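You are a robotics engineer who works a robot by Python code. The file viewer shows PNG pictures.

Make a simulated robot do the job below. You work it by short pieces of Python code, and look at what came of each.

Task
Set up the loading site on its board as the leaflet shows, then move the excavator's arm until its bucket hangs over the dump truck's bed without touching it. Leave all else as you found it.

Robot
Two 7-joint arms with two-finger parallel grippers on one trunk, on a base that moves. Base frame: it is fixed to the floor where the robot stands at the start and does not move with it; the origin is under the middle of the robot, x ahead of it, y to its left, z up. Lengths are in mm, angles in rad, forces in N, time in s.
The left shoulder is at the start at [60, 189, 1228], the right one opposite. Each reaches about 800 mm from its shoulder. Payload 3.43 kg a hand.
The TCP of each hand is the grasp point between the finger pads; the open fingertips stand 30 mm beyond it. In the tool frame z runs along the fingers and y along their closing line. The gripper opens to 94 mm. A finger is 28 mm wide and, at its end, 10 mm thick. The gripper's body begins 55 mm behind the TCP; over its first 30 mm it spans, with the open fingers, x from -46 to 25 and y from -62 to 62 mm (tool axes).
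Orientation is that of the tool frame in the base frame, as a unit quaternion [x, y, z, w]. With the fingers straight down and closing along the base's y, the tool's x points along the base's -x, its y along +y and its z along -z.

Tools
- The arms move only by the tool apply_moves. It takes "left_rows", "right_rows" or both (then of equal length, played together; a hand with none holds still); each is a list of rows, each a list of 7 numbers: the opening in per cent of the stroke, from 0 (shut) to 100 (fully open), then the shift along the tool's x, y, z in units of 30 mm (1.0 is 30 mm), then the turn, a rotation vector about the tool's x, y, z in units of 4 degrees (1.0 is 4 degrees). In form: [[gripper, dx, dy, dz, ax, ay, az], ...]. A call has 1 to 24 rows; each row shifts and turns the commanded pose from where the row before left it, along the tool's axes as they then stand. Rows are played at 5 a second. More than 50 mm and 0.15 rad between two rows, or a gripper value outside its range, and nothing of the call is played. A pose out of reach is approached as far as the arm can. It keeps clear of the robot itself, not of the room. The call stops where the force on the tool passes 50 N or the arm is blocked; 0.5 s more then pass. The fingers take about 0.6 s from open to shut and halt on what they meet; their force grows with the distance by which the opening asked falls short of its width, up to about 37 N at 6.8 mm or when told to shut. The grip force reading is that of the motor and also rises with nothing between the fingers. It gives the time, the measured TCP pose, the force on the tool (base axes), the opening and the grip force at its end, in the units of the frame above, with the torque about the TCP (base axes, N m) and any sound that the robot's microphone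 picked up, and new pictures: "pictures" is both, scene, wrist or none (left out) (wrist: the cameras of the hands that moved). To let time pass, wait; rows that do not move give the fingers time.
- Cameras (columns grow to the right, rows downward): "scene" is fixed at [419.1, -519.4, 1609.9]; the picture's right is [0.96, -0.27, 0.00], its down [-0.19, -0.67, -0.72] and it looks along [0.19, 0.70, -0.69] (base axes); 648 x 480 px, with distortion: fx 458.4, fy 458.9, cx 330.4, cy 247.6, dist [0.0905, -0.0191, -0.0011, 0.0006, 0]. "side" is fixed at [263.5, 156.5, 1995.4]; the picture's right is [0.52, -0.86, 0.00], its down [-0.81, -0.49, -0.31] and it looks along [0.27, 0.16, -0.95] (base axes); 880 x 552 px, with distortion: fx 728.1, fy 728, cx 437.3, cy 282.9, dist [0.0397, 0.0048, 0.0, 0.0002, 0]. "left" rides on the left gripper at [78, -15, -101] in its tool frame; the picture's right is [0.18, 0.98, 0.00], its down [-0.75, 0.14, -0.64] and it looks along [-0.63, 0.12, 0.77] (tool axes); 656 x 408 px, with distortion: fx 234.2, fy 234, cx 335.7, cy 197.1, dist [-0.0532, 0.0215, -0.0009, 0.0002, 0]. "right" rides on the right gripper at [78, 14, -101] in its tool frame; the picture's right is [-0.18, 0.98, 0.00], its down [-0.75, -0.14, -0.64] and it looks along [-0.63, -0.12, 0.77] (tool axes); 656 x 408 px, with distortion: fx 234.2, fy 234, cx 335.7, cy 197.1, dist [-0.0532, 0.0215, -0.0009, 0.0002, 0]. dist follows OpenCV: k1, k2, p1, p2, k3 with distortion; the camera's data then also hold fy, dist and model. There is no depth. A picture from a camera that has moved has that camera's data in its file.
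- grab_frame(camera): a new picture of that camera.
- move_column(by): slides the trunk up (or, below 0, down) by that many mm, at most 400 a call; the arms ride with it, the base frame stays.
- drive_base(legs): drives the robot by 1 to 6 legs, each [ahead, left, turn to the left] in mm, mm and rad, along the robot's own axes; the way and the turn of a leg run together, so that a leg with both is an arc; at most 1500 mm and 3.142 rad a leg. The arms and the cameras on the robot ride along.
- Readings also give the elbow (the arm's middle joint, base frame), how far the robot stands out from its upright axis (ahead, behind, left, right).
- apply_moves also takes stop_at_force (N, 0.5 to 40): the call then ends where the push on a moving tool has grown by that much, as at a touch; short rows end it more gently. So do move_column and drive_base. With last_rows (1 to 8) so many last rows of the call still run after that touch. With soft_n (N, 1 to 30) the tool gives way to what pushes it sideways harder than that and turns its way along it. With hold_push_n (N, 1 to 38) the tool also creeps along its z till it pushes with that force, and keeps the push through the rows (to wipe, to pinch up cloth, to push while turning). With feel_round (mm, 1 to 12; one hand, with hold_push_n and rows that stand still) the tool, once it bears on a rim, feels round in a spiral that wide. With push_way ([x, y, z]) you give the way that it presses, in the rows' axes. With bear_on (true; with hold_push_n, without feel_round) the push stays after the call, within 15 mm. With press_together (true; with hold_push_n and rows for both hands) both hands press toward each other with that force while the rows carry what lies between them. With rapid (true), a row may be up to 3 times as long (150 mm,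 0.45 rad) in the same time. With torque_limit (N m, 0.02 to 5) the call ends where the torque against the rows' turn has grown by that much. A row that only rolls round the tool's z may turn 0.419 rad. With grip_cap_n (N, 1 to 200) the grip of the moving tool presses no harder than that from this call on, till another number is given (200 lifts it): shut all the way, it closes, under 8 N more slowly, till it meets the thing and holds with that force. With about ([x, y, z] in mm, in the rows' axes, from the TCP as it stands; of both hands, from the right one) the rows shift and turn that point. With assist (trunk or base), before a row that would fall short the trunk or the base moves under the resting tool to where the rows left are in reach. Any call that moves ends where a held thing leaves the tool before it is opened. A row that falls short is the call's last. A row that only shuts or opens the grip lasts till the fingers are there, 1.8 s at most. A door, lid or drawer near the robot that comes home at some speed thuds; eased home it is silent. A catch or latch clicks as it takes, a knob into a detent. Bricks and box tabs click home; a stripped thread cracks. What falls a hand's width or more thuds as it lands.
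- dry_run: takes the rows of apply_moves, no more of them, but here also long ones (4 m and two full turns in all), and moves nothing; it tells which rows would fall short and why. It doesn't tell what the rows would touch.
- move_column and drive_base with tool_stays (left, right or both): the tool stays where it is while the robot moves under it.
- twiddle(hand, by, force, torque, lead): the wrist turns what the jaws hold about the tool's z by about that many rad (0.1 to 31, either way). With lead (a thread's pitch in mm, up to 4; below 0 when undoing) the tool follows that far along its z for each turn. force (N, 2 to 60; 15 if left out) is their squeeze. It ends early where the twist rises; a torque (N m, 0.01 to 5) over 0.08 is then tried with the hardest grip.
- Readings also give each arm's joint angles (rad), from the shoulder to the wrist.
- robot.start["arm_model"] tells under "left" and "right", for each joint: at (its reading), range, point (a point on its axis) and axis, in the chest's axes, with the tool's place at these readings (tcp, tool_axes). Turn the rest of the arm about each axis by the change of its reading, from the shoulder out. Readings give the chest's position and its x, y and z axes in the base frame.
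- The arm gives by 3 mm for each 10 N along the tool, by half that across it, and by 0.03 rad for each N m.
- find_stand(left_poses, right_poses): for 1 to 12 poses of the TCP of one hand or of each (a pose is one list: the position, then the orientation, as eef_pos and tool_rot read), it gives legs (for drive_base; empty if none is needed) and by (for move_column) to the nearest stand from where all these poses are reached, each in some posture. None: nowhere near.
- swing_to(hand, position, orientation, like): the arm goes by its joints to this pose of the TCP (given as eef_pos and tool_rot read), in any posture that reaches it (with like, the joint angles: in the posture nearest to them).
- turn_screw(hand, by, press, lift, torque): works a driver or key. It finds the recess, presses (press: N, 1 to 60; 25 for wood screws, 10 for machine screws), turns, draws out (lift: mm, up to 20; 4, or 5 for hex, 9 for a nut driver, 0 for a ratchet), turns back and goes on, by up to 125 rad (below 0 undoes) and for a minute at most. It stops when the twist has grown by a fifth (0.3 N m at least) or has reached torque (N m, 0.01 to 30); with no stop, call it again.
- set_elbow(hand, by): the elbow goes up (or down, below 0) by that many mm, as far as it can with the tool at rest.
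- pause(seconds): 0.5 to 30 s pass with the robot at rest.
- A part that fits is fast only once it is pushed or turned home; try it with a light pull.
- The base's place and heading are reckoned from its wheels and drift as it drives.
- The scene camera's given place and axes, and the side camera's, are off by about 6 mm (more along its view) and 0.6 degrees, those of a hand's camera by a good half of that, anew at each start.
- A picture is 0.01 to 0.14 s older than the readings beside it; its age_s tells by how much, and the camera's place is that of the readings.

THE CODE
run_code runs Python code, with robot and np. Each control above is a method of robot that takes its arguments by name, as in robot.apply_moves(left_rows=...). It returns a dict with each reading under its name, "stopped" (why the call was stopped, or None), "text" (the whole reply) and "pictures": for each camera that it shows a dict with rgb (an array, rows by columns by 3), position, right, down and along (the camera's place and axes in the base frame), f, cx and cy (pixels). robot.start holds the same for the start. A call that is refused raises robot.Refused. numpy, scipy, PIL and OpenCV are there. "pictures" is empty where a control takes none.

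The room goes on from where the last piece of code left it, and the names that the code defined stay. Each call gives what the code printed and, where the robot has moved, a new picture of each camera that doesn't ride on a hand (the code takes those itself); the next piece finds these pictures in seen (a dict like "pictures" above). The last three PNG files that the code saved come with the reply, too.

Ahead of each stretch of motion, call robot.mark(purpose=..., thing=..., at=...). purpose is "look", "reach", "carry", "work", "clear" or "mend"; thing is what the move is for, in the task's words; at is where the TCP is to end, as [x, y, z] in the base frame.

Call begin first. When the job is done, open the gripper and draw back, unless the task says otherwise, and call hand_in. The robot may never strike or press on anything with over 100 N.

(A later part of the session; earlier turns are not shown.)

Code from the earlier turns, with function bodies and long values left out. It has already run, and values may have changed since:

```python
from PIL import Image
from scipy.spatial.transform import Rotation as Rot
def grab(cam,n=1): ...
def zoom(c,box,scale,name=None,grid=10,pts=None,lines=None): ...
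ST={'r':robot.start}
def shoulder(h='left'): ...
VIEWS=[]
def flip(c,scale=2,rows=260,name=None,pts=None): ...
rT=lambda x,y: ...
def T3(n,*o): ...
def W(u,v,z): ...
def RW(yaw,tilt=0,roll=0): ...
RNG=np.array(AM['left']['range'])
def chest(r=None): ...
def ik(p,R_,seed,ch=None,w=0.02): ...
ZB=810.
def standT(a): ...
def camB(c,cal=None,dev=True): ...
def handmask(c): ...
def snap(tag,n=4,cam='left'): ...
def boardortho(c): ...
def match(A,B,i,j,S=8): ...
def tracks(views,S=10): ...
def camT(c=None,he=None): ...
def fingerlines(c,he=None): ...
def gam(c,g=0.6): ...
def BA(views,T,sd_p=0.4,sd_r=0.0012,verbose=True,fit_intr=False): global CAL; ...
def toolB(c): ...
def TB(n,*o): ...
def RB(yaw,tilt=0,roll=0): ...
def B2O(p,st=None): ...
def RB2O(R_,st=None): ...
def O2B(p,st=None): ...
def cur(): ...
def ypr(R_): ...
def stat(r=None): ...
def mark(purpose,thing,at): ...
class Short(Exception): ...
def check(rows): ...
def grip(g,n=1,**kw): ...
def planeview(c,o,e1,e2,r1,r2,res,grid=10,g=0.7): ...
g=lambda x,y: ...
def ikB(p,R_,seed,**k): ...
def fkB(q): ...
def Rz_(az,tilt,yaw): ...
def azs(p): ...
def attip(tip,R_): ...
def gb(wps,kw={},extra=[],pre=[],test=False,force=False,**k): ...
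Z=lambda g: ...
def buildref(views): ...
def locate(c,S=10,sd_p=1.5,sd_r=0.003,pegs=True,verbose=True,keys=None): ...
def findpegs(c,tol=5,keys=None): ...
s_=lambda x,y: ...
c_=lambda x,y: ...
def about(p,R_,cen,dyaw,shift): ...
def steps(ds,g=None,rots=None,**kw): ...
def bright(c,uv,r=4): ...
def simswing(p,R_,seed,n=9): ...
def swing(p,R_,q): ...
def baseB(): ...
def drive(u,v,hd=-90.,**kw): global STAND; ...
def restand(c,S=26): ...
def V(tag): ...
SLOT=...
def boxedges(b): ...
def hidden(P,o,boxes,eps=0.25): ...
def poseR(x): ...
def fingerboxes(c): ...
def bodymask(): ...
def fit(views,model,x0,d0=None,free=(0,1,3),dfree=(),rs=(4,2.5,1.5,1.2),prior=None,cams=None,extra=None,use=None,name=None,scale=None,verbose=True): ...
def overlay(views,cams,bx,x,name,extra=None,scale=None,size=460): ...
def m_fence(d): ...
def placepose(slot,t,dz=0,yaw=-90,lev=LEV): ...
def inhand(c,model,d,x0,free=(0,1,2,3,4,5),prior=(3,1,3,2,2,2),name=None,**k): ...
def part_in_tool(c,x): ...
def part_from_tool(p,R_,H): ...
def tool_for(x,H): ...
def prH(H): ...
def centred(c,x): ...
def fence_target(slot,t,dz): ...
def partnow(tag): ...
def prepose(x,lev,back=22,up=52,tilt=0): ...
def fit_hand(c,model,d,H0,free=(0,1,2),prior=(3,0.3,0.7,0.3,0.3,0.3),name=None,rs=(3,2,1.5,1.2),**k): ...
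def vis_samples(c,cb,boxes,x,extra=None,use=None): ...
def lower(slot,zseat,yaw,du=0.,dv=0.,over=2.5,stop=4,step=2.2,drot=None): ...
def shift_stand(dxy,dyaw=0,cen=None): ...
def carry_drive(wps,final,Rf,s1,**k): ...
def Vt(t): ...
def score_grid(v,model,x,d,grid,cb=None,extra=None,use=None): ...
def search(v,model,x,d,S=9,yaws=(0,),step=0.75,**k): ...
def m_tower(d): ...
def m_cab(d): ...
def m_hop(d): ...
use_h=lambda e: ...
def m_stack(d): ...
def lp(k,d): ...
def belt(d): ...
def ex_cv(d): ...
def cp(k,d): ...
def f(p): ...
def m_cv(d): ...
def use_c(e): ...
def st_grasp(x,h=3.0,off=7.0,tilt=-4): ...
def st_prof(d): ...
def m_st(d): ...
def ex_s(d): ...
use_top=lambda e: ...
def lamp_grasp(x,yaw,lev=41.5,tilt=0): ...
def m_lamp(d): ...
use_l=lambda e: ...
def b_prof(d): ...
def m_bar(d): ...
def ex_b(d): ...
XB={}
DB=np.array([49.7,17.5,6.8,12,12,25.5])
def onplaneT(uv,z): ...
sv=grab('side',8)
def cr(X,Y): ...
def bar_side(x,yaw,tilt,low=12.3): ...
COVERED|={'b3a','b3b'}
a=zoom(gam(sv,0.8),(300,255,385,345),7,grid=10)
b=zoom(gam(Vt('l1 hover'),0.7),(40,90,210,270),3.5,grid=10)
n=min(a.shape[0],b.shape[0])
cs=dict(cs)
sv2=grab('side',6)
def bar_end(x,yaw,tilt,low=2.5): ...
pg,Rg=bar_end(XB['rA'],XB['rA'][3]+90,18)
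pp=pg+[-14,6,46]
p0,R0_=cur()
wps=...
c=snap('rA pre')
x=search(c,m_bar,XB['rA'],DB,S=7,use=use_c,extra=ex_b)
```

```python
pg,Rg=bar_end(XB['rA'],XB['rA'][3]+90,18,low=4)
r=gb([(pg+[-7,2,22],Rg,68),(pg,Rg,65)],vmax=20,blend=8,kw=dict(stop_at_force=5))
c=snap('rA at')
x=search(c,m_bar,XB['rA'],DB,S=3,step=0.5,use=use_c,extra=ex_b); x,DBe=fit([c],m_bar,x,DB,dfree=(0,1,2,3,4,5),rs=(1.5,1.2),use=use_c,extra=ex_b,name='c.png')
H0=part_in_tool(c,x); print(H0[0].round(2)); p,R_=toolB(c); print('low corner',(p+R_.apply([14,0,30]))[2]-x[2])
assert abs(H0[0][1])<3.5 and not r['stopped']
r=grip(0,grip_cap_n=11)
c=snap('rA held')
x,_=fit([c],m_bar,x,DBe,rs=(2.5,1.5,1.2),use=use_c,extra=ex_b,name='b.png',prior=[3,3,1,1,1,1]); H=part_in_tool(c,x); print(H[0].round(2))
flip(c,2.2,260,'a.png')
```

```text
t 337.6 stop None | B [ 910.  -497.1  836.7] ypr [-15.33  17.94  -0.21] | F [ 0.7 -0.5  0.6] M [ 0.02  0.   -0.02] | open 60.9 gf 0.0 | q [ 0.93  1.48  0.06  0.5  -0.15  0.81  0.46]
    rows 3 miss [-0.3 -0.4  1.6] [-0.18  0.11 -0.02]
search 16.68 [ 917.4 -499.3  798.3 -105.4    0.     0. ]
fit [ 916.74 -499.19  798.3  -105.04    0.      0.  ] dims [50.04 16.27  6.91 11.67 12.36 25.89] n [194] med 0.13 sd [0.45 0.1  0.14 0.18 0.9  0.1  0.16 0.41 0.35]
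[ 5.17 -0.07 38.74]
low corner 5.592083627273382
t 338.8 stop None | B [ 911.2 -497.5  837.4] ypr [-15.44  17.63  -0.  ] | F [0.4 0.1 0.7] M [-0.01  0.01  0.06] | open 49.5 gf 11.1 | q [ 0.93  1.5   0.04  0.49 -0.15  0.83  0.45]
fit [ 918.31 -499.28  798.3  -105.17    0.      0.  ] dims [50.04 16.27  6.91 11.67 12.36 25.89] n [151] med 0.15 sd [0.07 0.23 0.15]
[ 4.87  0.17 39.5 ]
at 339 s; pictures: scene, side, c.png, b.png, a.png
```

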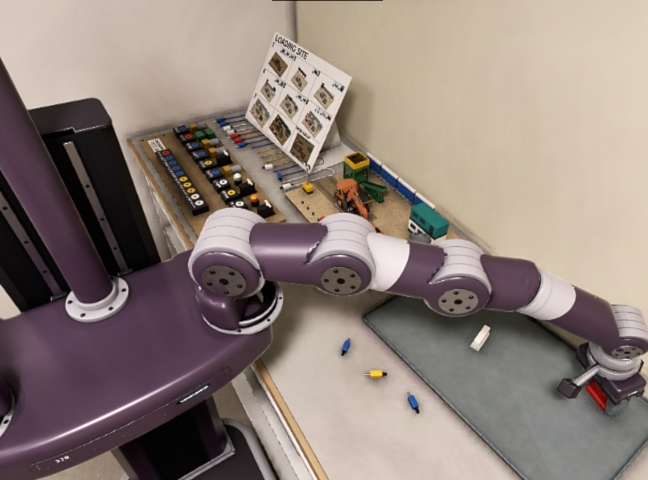

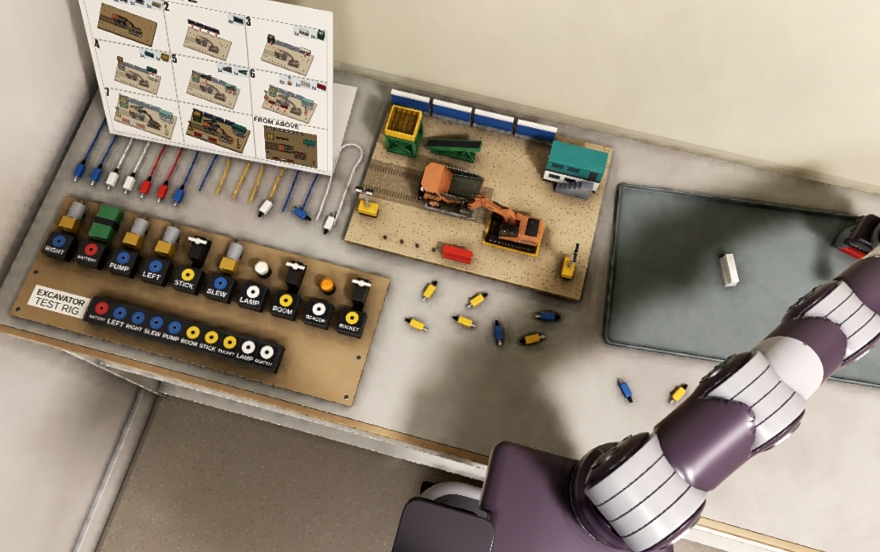

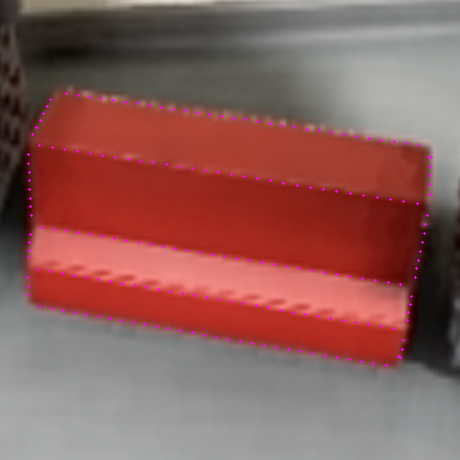

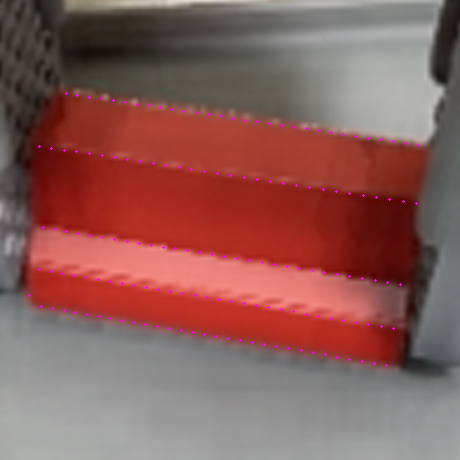

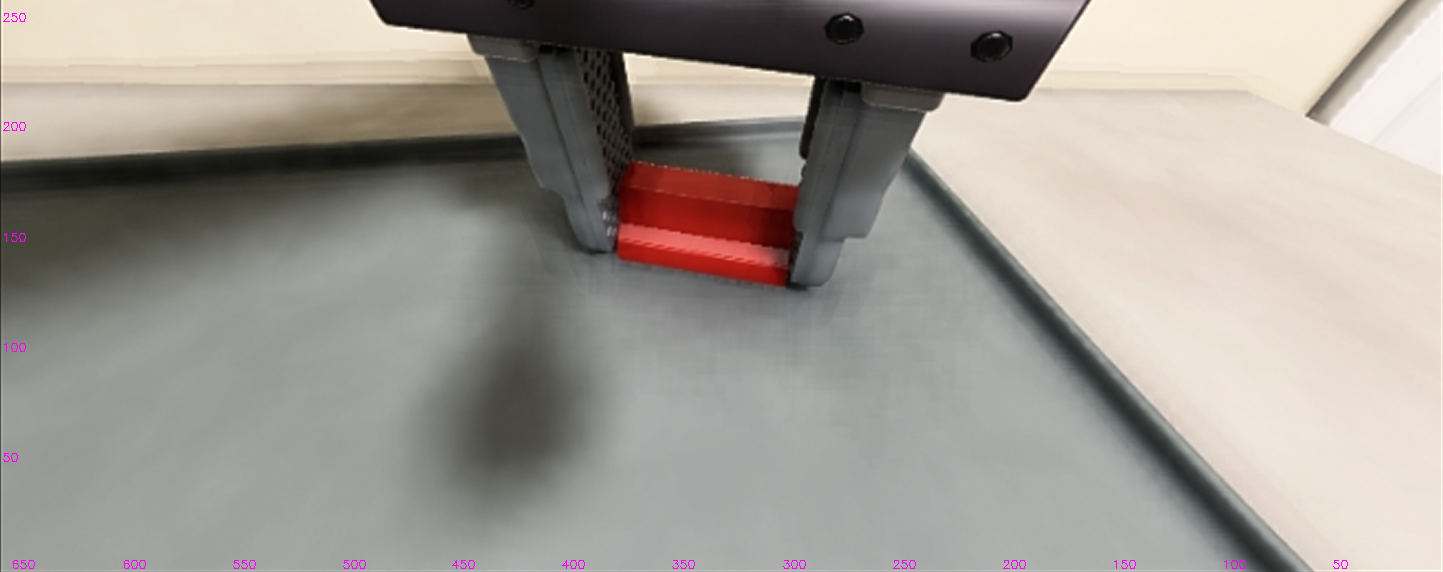

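```python
import inspect
print(stat())
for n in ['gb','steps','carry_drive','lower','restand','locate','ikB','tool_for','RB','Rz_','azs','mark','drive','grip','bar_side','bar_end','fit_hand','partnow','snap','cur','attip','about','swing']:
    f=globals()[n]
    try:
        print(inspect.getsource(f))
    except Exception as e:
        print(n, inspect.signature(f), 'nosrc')
print(H)
print(SLOT)
print(COVERED)
```

```text
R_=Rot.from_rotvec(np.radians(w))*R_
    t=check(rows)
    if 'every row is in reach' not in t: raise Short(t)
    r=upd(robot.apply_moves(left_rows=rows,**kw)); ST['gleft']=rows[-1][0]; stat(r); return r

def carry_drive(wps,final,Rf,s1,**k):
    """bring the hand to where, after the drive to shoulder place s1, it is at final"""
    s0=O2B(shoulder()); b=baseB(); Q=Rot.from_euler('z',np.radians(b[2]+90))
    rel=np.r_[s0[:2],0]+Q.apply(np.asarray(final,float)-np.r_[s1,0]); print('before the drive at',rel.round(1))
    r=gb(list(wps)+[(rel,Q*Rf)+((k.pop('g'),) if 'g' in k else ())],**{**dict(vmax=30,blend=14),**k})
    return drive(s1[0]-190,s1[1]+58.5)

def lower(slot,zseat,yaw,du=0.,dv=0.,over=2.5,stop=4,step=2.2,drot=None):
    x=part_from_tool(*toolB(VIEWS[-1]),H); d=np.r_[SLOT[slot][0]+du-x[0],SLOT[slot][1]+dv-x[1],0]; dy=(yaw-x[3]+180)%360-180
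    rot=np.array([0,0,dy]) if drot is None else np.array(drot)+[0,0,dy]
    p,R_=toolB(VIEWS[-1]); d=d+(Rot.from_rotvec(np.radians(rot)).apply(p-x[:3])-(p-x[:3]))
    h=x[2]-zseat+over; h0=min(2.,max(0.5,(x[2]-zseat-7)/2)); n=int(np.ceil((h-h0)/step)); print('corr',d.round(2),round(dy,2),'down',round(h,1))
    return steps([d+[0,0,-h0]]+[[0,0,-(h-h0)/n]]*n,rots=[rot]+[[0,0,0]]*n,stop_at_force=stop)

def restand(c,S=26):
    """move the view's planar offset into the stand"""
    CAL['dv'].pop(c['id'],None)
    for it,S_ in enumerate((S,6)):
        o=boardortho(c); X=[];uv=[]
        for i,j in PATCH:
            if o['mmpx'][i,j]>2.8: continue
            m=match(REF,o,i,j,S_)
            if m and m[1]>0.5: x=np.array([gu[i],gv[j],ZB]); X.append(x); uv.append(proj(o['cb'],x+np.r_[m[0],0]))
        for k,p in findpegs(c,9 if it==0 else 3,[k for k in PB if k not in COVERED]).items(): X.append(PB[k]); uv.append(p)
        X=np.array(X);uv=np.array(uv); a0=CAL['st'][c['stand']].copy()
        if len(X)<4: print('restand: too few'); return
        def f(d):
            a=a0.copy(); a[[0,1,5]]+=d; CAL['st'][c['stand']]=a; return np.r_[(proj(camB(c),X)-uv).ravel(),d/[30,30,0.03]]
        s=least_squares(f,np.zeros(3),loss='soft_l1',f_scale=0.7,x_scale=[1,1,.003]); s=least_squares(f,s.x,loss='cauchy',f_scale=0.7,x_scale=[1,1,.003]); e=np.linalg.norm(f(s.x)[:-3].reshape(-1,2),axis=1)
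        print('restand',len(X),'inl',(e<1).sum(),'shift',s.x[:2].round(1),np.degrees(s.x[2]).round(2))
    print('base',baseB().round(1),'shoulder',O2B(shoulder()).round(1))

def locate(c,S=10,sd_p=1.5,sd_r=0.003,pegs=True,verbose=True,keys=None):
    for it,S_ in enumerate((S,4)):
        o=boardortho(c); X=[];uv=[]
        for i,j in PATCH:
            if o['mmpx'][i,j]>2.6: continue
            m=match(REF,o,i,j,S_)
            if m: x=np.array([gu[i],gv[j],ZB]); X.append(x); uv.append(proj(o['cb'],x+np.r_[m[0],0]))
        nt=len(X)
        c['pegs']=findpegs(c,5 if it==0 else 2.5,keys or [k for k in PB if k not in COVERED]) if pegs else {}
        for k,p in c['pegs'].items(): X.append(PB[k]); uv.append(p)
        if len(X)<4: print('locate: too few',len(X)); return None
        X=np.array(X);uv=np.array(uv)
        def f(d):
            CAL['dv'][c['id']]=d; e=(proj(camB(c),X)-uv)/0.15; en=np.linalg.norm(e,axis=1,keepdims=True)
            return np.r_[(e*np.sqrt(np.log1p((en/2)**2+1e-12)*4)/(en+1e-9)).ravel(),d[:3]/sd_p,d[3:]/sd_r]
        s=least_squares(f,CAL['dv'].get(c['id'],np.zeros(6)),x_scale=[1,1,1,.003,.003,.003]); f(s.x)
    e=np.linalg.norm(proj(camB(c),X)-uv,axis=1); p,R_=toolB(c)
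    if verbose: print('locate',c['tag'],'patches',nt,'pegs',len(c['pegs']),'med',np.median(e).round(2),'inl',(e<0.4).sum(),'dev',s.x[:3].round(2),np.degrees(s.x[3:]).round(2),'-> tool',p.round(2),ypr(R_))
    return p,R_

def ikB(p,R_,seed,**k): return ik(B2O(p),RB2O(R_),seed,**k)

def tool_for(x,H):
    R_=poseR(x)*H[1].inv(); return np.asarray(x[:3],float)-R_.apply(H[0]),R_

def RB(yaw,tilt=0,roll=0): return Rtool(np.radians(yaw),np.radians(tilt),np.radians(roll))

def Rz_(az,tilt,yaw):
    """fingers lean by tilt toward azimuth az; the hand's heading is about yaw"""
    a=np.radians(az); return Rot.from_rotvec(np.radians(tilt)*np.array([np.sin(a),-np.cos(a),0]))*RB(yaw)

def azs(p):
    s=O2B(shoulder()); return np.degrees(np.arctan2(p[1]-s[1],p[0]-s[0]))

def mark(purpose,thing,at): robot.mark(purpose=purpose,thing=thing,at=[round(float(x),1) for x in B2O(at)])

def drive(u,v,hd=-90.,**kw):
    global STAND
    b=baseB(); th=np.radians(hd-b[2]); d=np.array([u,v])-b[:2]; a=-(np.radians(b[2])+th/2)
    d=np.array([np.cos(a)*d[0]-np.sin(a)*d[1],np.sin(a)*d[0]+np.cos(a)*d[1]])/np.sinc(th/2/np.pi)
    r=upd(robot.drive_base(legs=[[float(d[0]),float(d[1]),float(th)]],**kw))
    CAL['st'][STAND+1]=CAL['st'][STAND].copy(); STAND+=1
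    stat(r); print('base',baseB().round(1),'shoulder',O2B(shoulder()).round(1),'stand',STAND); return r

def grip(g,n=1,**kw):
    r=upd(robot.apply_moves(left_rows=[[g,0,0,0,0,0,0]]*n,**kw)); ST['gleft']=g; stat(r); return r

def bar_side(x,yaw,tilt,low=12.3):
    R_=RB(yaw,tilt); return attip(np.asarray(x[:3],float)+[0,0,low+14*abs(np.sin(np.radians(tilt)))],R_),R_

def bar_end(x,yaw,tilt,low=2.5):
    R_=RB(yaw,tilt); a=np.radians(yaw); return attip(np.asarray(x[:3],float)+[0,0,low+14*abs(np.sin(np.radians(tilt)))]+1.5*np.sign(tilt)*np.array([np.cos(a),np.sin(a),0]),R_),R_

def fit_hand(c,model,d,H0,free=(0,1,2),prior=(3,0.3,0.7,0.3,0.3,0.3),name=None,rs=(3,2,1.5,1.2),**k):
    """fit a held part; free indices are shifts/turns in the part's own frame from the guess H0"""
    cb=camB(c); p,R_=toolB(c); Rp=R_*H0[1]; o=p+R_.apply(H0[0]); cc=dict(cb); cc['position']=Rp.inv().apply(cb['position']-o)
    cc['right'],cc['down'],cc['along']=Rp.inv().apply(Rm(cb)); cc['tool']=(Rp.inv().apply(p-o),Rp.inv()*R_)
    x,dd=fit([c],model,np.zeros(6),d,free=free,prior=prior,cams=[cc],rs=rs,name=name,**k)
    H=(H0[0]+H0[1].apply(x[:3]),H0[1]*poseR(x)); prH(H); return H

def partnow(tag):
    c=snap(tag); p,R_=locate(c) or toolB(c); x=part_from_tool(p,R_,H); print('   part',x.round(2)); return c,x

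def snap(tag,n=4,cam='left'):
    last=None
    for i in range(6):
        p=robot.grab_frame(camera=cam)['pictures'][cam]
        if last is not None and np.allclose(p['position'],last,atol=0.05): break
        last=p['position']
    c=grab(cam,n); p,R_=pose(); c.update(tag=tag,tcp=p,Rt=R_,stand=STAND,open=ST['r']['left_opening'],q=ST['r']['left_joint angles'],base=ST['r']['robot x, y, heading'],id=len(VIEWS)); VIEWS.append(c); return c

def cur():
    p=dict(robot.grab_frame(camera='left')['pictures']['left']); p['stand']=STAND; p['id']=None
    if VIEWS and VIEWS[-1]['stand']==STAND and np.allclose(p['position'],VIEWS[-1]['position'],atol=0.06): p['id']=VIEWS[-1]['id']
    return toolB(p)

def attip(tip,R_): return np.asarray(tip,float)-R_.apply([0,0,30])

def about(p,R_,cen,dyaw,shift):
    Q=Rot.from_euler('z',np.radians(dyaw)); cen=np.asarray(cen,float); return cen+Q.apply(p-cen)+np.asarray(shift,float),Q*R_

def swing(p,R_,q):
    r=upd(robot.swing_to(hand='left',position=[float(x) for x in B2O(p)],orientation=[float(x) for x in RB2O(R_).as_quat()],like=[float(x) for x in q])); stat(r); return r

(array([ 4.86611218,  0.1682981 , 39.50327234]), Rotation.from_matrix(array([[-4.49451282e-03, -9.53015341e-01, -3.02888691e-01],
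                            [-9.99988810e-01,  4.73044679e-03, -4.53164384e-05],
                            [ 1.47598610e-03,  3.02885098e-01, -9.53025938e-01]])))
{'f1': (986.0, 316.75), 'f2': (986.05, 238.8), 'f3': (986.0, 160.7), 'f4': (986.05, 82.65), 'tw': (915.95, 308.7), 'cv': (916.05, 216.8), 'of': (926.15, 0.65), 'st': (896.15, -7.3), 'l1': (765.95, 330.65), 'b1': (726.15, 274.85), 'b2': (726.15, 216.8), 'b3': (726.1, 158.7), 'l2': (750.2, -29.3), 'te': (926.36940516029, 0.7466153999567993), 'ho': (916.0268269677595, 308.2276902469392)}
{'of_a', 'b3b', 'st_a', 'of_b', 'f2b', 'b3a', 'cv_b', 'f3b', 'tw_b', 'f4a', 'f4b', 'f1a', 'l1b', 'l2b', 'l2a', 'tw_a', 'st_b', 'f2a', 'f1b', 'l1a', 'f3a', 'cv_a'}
at 339 s; pictures: none, as the robot has not moved
```

```python
print(toolB(VIEWS[-1])[0], ypr(toolB(VIEWS[-1])[1]), ST['r']['left_joint angles'], O2B(shoulder()), baseB())
print(XB)
```

```text
[ 911.20442141 -497.48748906  837.42154116] [-15.44  17.63  -0.  ] [0.93, 1.496, 0.044, 0.49, -0.148, 0.826, 0.454] [ 389.08711899 -137.74771009 1142.03936975] [199.73916165 -78.9844122  -89.70064039]
{'w': array([ 822. , -297.5,  798.3,   19.7,    0. ,    0. ]), 'rB': array([ 783.9197454 , -576.09455824,  798.3       ,   -5.2818036 ,
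          0.        ,    0.        ]), 'rA': array([ 917.86037338, -498.78827721,  798.3       , -105.37601856,
          0.        ,    0.        ])}
at 339 s; pictures: none, as the robot has not moved
```

```python
s0=O2B(shoulder()); q0=np.array(ST['r']['left_joint angles'])
pH,RH=tool_for([*SLOT['b1'],ZB+13,-90,0,0],H); print(pH,ypr(RH))
print(RNG)
for s in (40,60,80,100,120,160):
    for dz in (0,-13,60):
        rel=pH+[s0[0]-386,s0[1]-s,dz]
        q,e=ikB(rel,RH,[2.0,1.5,0.0,1.6,0,0.3,-0.5]); print(s,dz,q.round(2),round(e,2))
```

```text
[718.82173093 274.71813926 862.12154116] [-0.27 17.63 -0.  ]
[[-2.25147  2.25147]
 [-0.31416  2.70526]
 [-0.45379  1.65806]
 [ 0.03491  2.56563]
 [-2.86234  2.86234]
 [-2.00713  0.95993]
 [-3.00197  3.00197]]
40 0 [ 2.25  0.27  1.16  1.24  0.66  0.29 -1.31] 9.45
40 -13 [ 2.25  0.28  1.23  1.16  0.67  0.29 -1.31] 9.42
40 60 [ 2.25  0.3   0.76  1.6   0.64  0.3  -1.29] 9.55
60 0 [ 2.24  0.27  1.1   1.35  0.86  0.26 -1.49] 0.0
60 -13 [ 2.24  0.28  1.17  1.28  0.86  0.25 -1.5 ] 0.0
60 60 [ 2.24  0.32  0.68  1.71  0.82  0.27 -1.45] 0.0
80 0 [ 2.19  0.19  1.2   1.33  0.85  0.24 -1.44] 0.0
80 -13 [ 2.19  0.2   1.27  1.26  0.86  0.24 -1.45] 0.0
80 60 [ 2.19  0.23  0.79  1.69  0.81  0.25 -1.4 ] 0.0
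100 0 [ 2.14  0.12  1.28  1.32  0.84  0.23 -1.38] 0.0
100 -13 [ 2.14  0.94 -0.08  2.22 -0.71 -0.26  0.13] 0.0
100 60 [ 2.14  0.16  0.88  1.68  0.8   0.23 -1.35] 0.0
120 0 [ 2.09  0.89 -0.07  2.27 -0.63 -0.26  0.11] 0.0
120 -13 [ 2.09  0.92 -0.05  2.24 -0.58 -0.29  0.05] 0.0
120 60 [ 2.09  0.09  0.95  1.67  0.79  0.22 -1.28] 0.0
160 0 [ 1.97  0.84 -0.01  2.31 -0.41 -0.31  0.  ] 0.0
160 -13 [ 1.97 -0.04  1.52  1.25  0.79  0.17 -1.17] 0.0
160 60 [ 1.97 -0.01  1.05  1.68  0.75  0.18 -1.13] 0.0
at 339 s; pictures: none, as the robot has not moved
```

```python
p0,R0=cur(); s0=O2B(shoulder()); s1=(386,78)
fin=pH+[0,0,28]
b=baseB(); Q=Rot.from_euler('z',np.radians(b[2]+90)); rel=np.r_[s0[:2],0]+Q.apply(fin-np.r_[s1,0]); print(rel)
wps=[(p0+[-3,3,55],R0),((850,-330,940),RB(-15,17.6)),((770,-150,965),RB(-3,17.6)),((712,-40,950),RB(0,17.6))]
rows,path=gb(wps+[(rel,Q*RH)],test=True,vmax=32,blend=18)
q=q0.copy()
for p,R_ in path:
    q,e=ikB(p,R_,np.r_[q[:2],0.03,q[3:]],w=0.05); print(p.round(0),ypr(R_),q.round(2),round(e,1))
```

```text
[720.87649674  60.70666679 890.12154116]
23 rows: every row is in reach
[ 910. -497.  851.] [-15.44  17.63  -0.  ] [ 0.93  1.44  0.06  0.54 -0.15  0.82  0.46] 0.0
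[ 909. -494.  881.] [-15.44  17.63  -0.  ] [ 0.93  1.32  0.08  0.65 -0.15  0.8   0.46] 0.0
[ 902. -476.  898.] [-15.39  17.63  -0.  ] [ 0.95  1.18  0.13  0.83 -0.16  0.72  0.45] 0.0
[ 892. -448.  906.] [-15.32  17.62  -0.  ] [ 0.98  1.06  0.14  1.04 -0.17  0.61  0.44] 0.0
[ 882. -420.  914.] [-15.24  17.62  -0.  ] [ 1.02  0.97  0.13  1.24 -0.17  0.52  0.42] 0.0
[ 872. -392.  922.] [-15.17  17.61  -0.  ] [ 1.06  0.9   0.1   1.4  -0.18  0.44  0.39] 0.0
[ 862. -364.  930.] [-15.09  17.61  -0.  ] [ 1.1   0.84  0.09  1.53 -0.17  0.38  0.35] 0.0
[ 852. -336.  938.] [-14.9  17.6  -0. ] [ 1.14  0.78  0.07  1.66 -0.16  0.33  0.3 ] 0.0
[ 840. -307.  943.] [-13.47  17.6    0.  ] [ 1.19  0.73  0.07  1.77 -0.16  0.28  0.29] 0.0
[ 827. -279.  947.] [-11.61  17.6    0.  ] [ 1.24  0.68  0.07  1.87 -0.17  0.23  0.29] 0.0
[ 815. -251.  951.] [-9.75 17.6  -0.  ] [ 1.29  0.63  0.06  1.96 -0.18  0.18  0.27] 0.0
[ 802. -223.  955.] [-7.86 17.6   0.  ] [ 1.35  0.59  0.06  2.05 -0.17  0.14  0.24] 0.0
[ 790. -195.  959.] [-6.  17.6 -0. ] [ 1.42  0.55  0.05  2.12 -0.12  0.11  0.16] 0.0
[ 778. -167.  963.] [-4.14 17.6   0.  ] [ 1.49  0.52  0.04  2.19 -0.01  0.08  0.01] 0.0
[ 764. -139.  963.] [-2.71 17.6   0.  ] [ 1.57  0.4   0.21  2.16  0.24  0.07 -0.29] 0.0
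[ 750. -112.  960.] [-1.96 17.6   0.  ] [ 1.66  0.23  0.48  2.04  0.47  0.09 -0.59] 0.0
[736. -85. 956.] [-1.22 17.6   0.  ] [ 1.76  0.13  0.64  1.99  0.65  0.1  -0.85] 0.0
[721. -58. 952.] [-0.48 17.6  -0.  ] [ 1.86  0.07  0.72  1.96  0.82  0.12 -1.1 ] 0.0
[713. -30. 944.] [-1.00e-02  1.76e+01 -0.00e+00] [ 1.96  0.08  0.76  1.93  0.98  0.14 -1.35] 0.0
[715.  -4. 929.] [ 1.000e-02  1.761e+01 -0.000e+00] [ 2.04  0.16  0.76  1.88  1.14  0.15 -1.58] 0.0
[718.  22. 913.] [ 0.02 17.62 -0.  ] [ 2.11  0.28  0.69  1.85  1.29  0.16 -1.8 ] 0.0
[720.  49. 897.] [ 0.03 17.63 -0.  ] [ 2.18  0.43  0.57  1.86  1.42  0.18 -2.01] 0.0
[721.  61. 890.] [ 0.03 17.63 -0.  ] [ 2.2   0.54  0.43  1.91  1.55  0.18 -2.16] 0.0
at 339 s; pictures: scene, side
```

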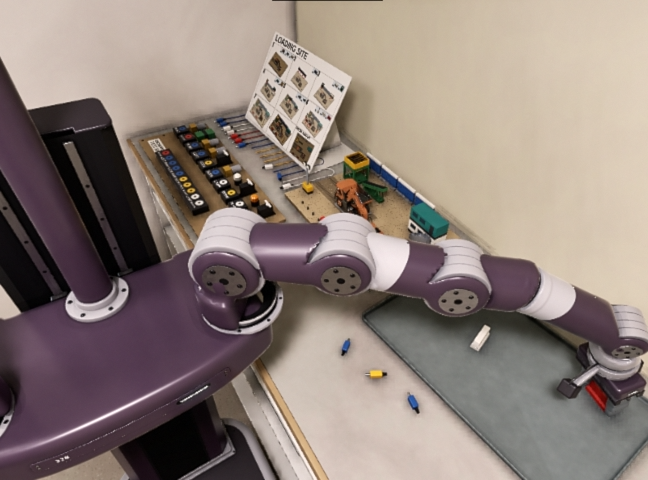

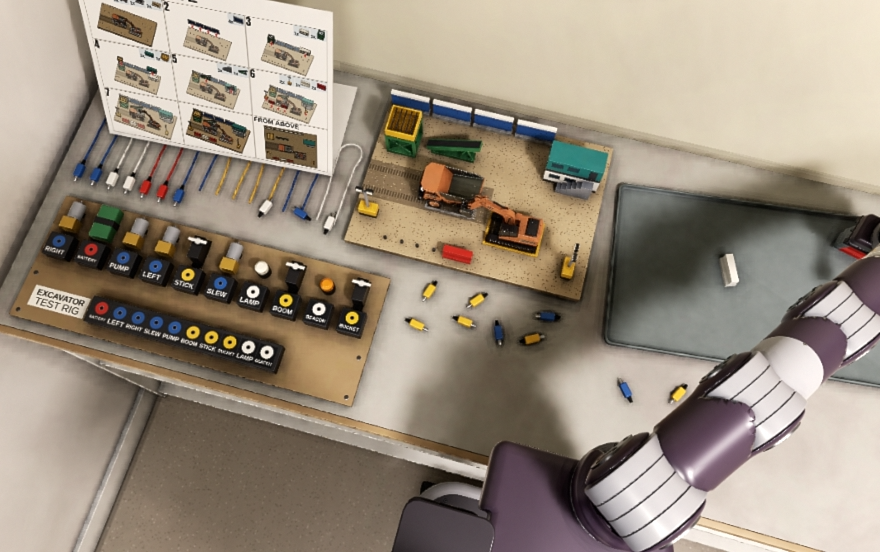

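```python
rows,path=gb(wps+[(rel,Q*RH),(rel+[0,0,-45],Q*RH)],test=True,vmax=32,blend=18)
mark('carry','red barrier',pH+[0,0,-13])
r=carry_drive(wps,fin,RH,s1,vmax=32,blend=18)
c=snap('b1 high'); restand(c); locate(c)
flip(c,2.2,260,'a.png')
```

```text
24 rows: every row is in reach
before the drive at [720.9  60.7 890.1]
t 344.4 stop None | B [721.3  63.7 883.2] ypr [ 0.12 17.57 -0.59] | F [-0.2 -0.8 -0.1] M [ 0.01 -0.   -0.01] | open 49.5 gf 10.9 | q [ 2.21  0.12  1.22  1.32  0.67  0.31 -1.26]
    rows 23 miss [ 0.4  3.  -6.9] [-0.56  0.06 -0.08]
t 346.7 stop None | B [716.7 276.1 883.5] ypr [-0.36 17.82 -0.42] | F [-0.1  0.4 -0.5] M [ 0.01  0.02 -0.01] | open 49.5 gf 11.5 | q [ 2.21  0.11  1.23  1.31  0.68  0.3  -1.28]
base [193.1 139.4 -90.3] shoulder [ 383.4   79.7 1142.5] stand 14
restand 22 inl 21 shift [-1.5  0.4] -0.1
restand 38 inl 37 shift [ 0. -0.] 0.0
base [194.6 137.8 -90.2] shoulder [ 385.    78.5 1142.5]
locate b1 high patches 34 pegs 3 med 0.09 inl 34 dev [-0.11  0.03  0.09] [-0.   -0.01  0.01] -> tool [717.85 275.47 883.6 ] [-0.24 17.83 -0.42]
at 347 s; pictures: scene, side, a.png
```

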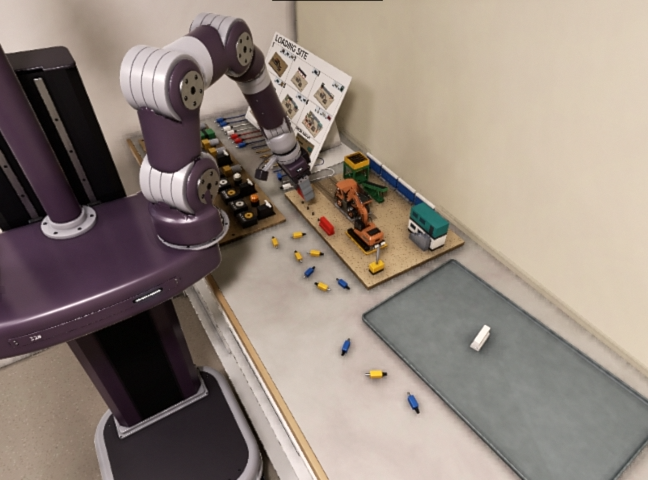

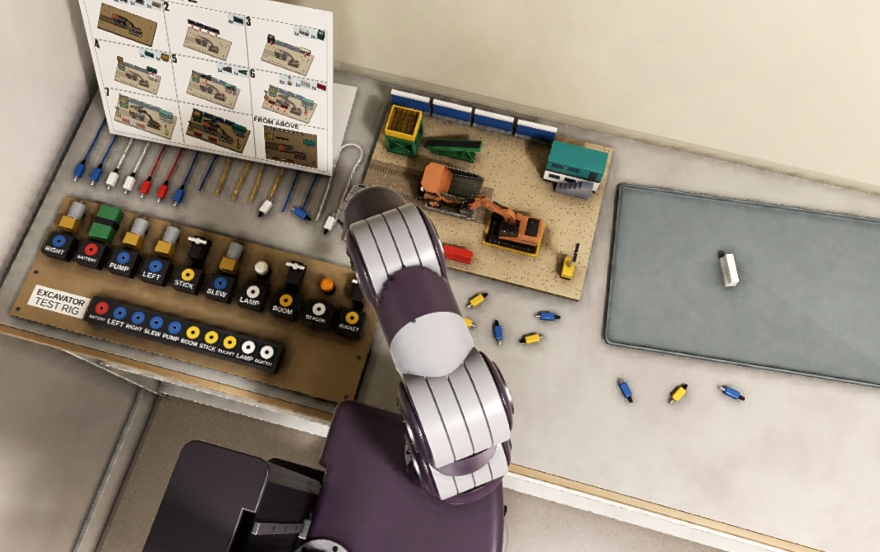

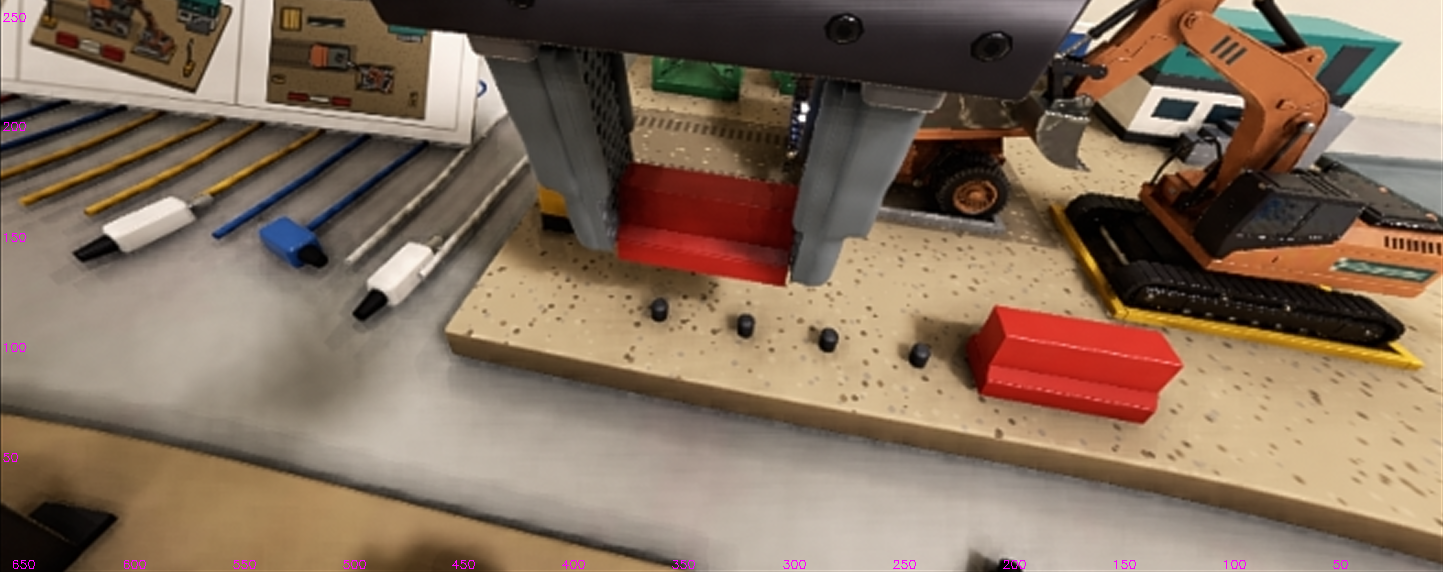

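```python
H_A=H
H1=fit_hand(c,m_bar,DBe,H,free=(0,1,2,5),prior=(0.5,2,2,0.3,0.3,2),name='b.png',use=use_c,extra=ex_b)
print(part_from_tool(*toolB(c),H).round(2),part_from_tool(*toolB(c),H1).round(2))
print(DBe,DB)
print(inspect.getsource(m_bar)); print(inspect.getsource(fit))
```

```text
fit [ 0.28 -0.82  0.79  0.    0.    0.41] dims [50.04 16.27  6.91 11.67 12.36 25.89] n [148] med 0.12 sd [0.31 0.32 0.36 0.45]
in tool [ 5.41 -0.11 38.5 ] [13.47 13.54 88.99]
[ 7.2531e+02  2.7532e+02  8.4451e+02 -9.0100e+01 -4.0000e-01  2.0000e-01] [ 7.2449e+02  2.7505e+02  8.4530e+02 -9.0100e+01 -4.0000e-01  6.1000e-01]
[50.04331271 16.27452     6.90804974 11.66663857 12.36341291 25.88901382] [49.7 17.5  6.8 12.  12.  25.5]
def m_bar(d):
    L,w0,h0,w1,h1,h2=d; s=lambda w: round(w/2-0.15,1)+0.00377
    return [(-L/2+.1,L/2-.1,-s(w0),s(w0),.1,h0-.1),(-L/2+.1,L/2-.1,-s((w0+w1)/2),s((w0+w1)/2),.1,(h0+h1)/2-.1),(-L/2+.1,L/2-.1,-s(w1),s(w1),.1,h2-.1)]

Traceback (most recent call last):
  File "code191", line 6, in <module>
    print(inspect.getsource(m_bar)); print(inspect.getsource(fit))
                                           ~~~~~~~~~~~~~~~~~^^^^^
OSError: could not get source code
at 347 s; pictures: b.png
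```

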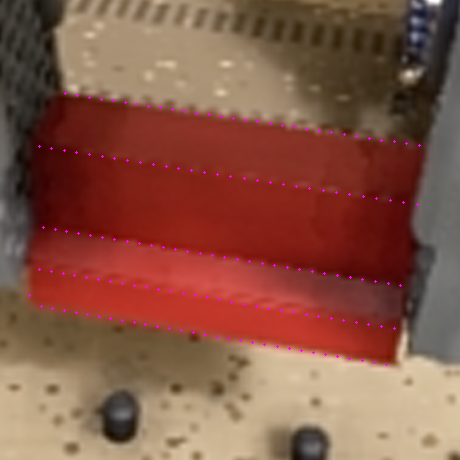

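```python
pH,RH=tool_for([*SLOT['b1'],ZB+10,-90,0,0],H)
r=gb([(pH,RH)],vmax=12,blend=6)
c,x=partnow('b1 hover')
flip(c,2.2,260,'a.png')
```

```text
t 348.1 stop None | B [718.8 274.4 858.4] ypr [-0.56 17.44  0.18] | F [ 0.2 -0.3 -0.3] M [ 0.02  0.   -0.05] | open 49.5 gf 11.0 | q [ 2.2   0.16  1.29  1.24  0.73  0.27 -1.32]
    rows 4 miss [ 0.  -0.3 -0.7] [ 0.18  0.19 -0.23]
locate b1 hover patches 19 pegs 0 med 0.06 inl 19 dev [ 0.1  -0.08  0.51] [ 0.01 -0.03  0.03] -> tool [718.96 274.4  858.99] [-0.54 17.47  0.19]
   part [ 7.2618e+02  2.7463e+02  8.1985e+02 -9.0210e+01  1.8000e-01 -1.6000e-01]
at 348 s; pictures: scene, side, a.png
```

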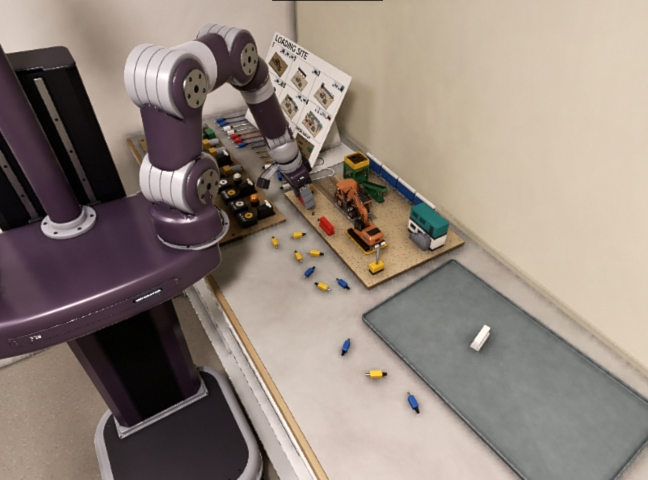

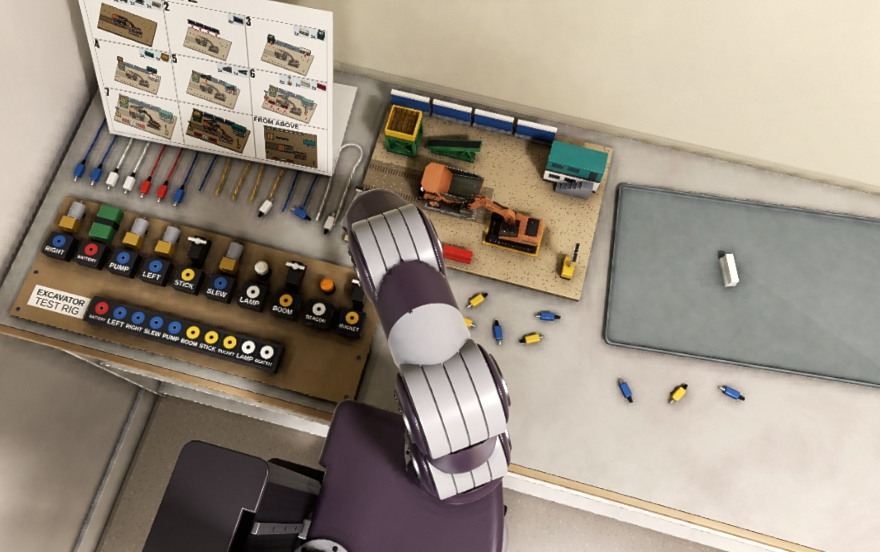

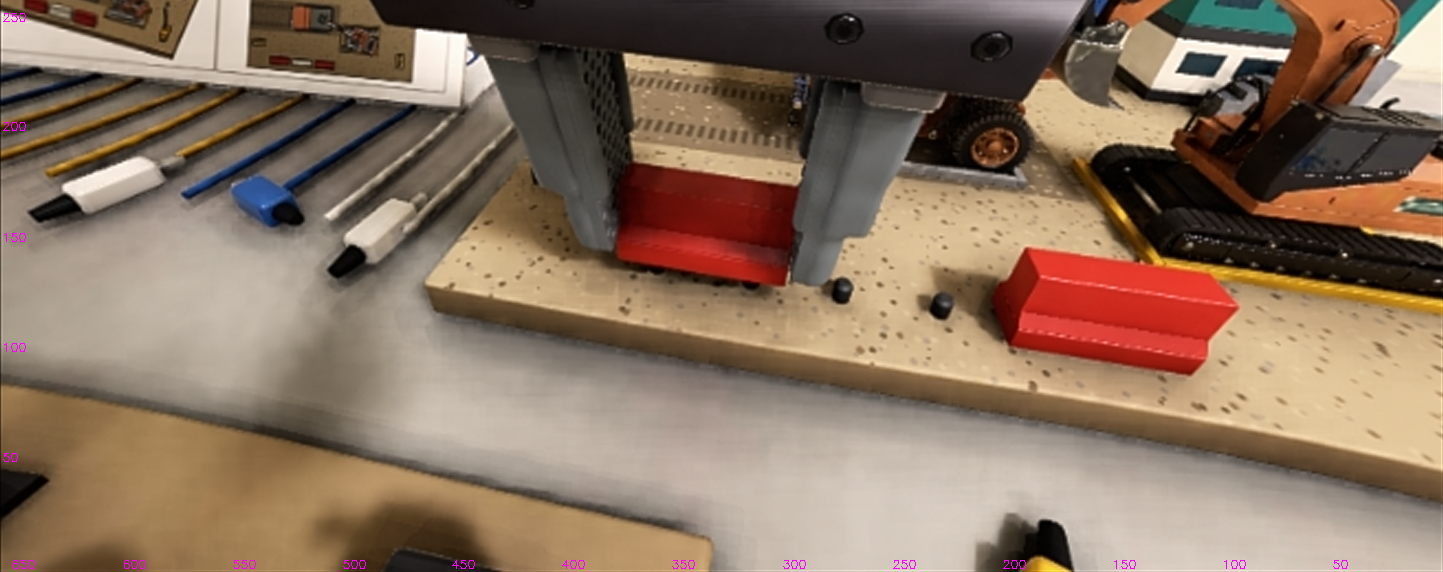

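```python
mark('carry','red barrier',pH+[0,0,-10])
r=lower('b1',ZB,-90,du=-0.3)
c,x=partnow('b1 down')
flip(c,2.2,260,'a.png')
```

```text
corr [-0.33  0.19  0.  ] 0.21 down 12.4
t 350.0 stop stopped in row 6 (left hand): the force on the tool changed by as much as was asked; the commanded pose now lies on the row's line, as far along as the tool got | B [720.2 273.7 848.7] ypr [1.00e-02 1.74e+01 1.10e-01] | F [-0.1 -1.6 -0.9] M [-0.02  0.01 -0.01] | open 49.5 gf 11.4 | q [ 2.2   0.19  1.31  1.2   0.75  0.26 -1.34]
    ["stopped in row 6 (left hand): the force on the tool changed by as much as was asked; the commanded pose now lies on the row's line, as far along as the tool got"]
locate b1 down patches 18 pegs 0 med 0.06 inl 18 dev [-1.09  1.02 -0.16] [-0.03 -0.07  0.03] -> tool [719.15 274.75 848.69] [ 0.05 17.47  0.09]
   part [ 7.2637e+02  2.7499e+02  8.0955e+02 -8.9650e+01  9.0000e-02 -1.6000e-01]
at 350 s; pictures: scene, side, a.png
```

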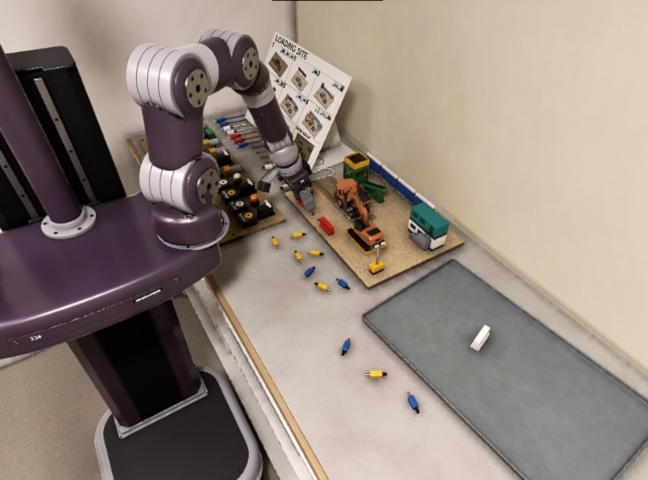

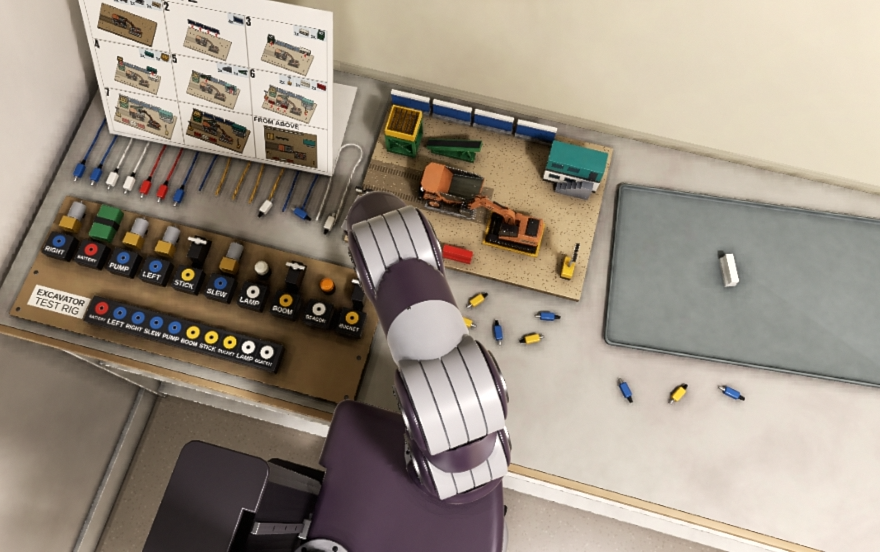

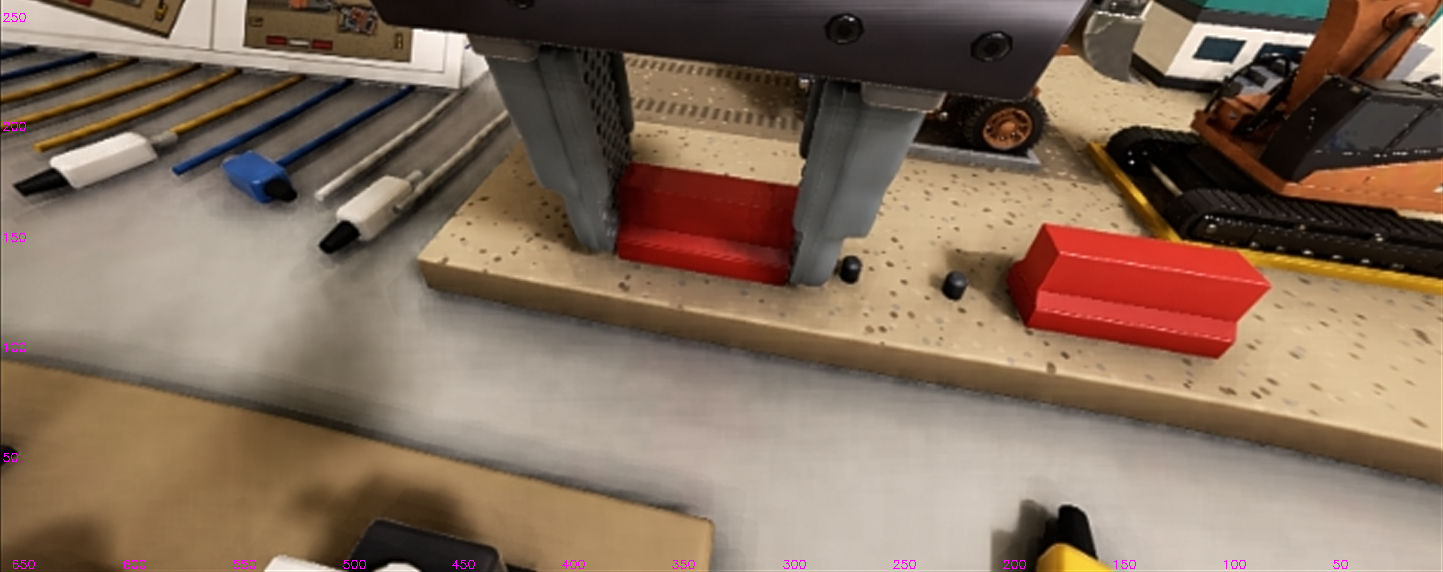

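```python
p0,R0=cur(); s1=(386,22)
pw,Rw=bar_side(XB['w'],XB['w'][3]-180,0,low=12.2); print(pw,ypr(Rw))
hov=pw+[0,0,38]
s0=O2B(shoulder()); b=baseB(); Q=Rot.from_euler('z',np.radians(b[2]+90)); rel=np.r_[s0[:2],0]+Q.apply(hov-np.r_[s1,0]); print(rel)
up=p0+[-2,0,42]
wps=[(up,R0,60),((708,215,935),RB(-20,6),55),((700,60,960),RB(-65,0),48),((715,-70,960),RB(-108,0),42),((790,-185,925),RB(-148,0),40)]
rows,path=gb(wps+[(rel,Q*Rw,40)],pre=[Z(60),Z(60)],test=True,vmax=34,wmax=0.14,blend=16)
for p,R_ in path: print(p.round(0),ypr(R_).round(0))
```

```text
[ 822.  -297.5  840.5] [-160.3   -0.     0. ]
[ 819.77114909 -242.59976782  878.5       ]
26 rows: every row is in reach
[718. 275. 867.] [ 0. 17.  0.]
[716. 269. 894.] [-2. 16.  0.]
[713. 249. 910.] [-9. 12.  1.]
[710. 229. 925.] [-15.   9.   0.]
[708. 206. 936.] [-23.   6.   0.]
[706. 179. 941.] [-30.   5.   0.]
[705. 153. 945.] [-38.   4.   1.]
[703. 126. 949.] [-46.   3.   1.]
[702. 100. 954.] [-54.   2.   0.]
[701.  73. 958.] [-61.   0.   0.]
[701.  48. 960.] [-69.  -0.   0.]
[704.  24. 960.] [-77.  -0.   0.]
[707.   0. 960.] [-85.  -0.   0.]
[710. -23. 960.] [-92.  -0.   0.]
[712. -47. 960.] [-100.   -0.    0.]
[716. -70. 959.] [-108.   -0.    0.]
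[730. -93. 953.] [-116.   -0.    0.]
[ 744. -115.  946.] [-124.   -0.    0.]
[ 759. -137.  939.] [-131.   -0.    0.]
[ 774. -160.  933.] [-139.   -0.    0.]
[ 788. -182.  925.] [-147.   -0.    0.]
[ 801. -206.  908.] [-153.   -0.    0.]
[ 813. -230.  889.] [-158.   -0.    0.]
[ 820. -243.  878.] [-161.   -0.    0.]
at 350 s; pictures: scene, side
```

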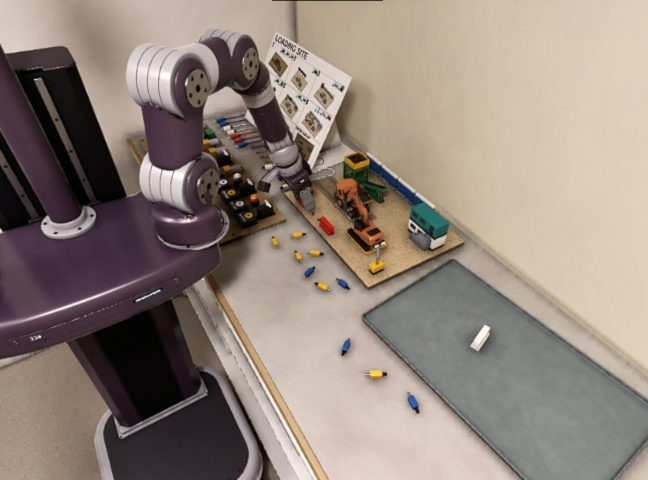

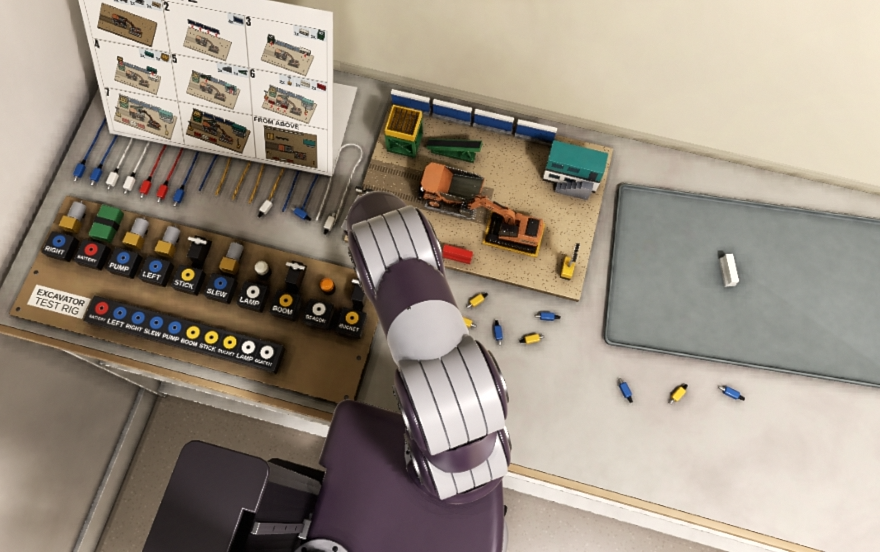

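```python
e=np.array([708,225,932.])
mark('clear','red barrier',e)
r=gb([(up,R0,60),(e,RB(-18,7),60)],pre=[Z(60),Z(60),Z(60)],vmax=30,wmax=0.12,blend=14,kw=dict(grip_cap_n=6))
COVERED|={'b1a','b1b'}
c=snap('b1 rel'); locate(c)
x,d=fit([c],m_bar,np.r_[SLOT['b1'],ZB,-90,0,0],DB,free=(0,1,3),prior=(3,3,3,3,1,1),use=use_c,extra=ex_b,name='b.png')
flip(c,2.2,300,'a.png')
```

```text
t 352.5 stop None | B [707.  224.5 932.7] ypr [-18.11   7.26  -0.09] | F [-0.1  0.3 -0.1] M [-0.    0.   -0.03] | open 56.9 gf 0.2 | q [ 2.06  0.08  0.96  1.56  0.2   0.46 -0.98]
    rows 9 miss [-1.  -0.5  0.7] [-0.17 -0.22 -0.12]
locate b1 rel patches 52 pegs 1 med 0.06 inl 52 dev [-1.17  0.29  0.11] [ 0.07 -0.   -0.04] -> tool [705.8  224.87 932.79] [-18.16   7.24  -0.02]
fit [726.13 275.03 810.   -89.72   0.     0.  ] dims [49.7 17.5  6.8 12.  12.  25.5] n [172] med 0.14 sd [0.04 0.08 0.17]
at 353 s; pictures: scene, side, b.png, a.png
```

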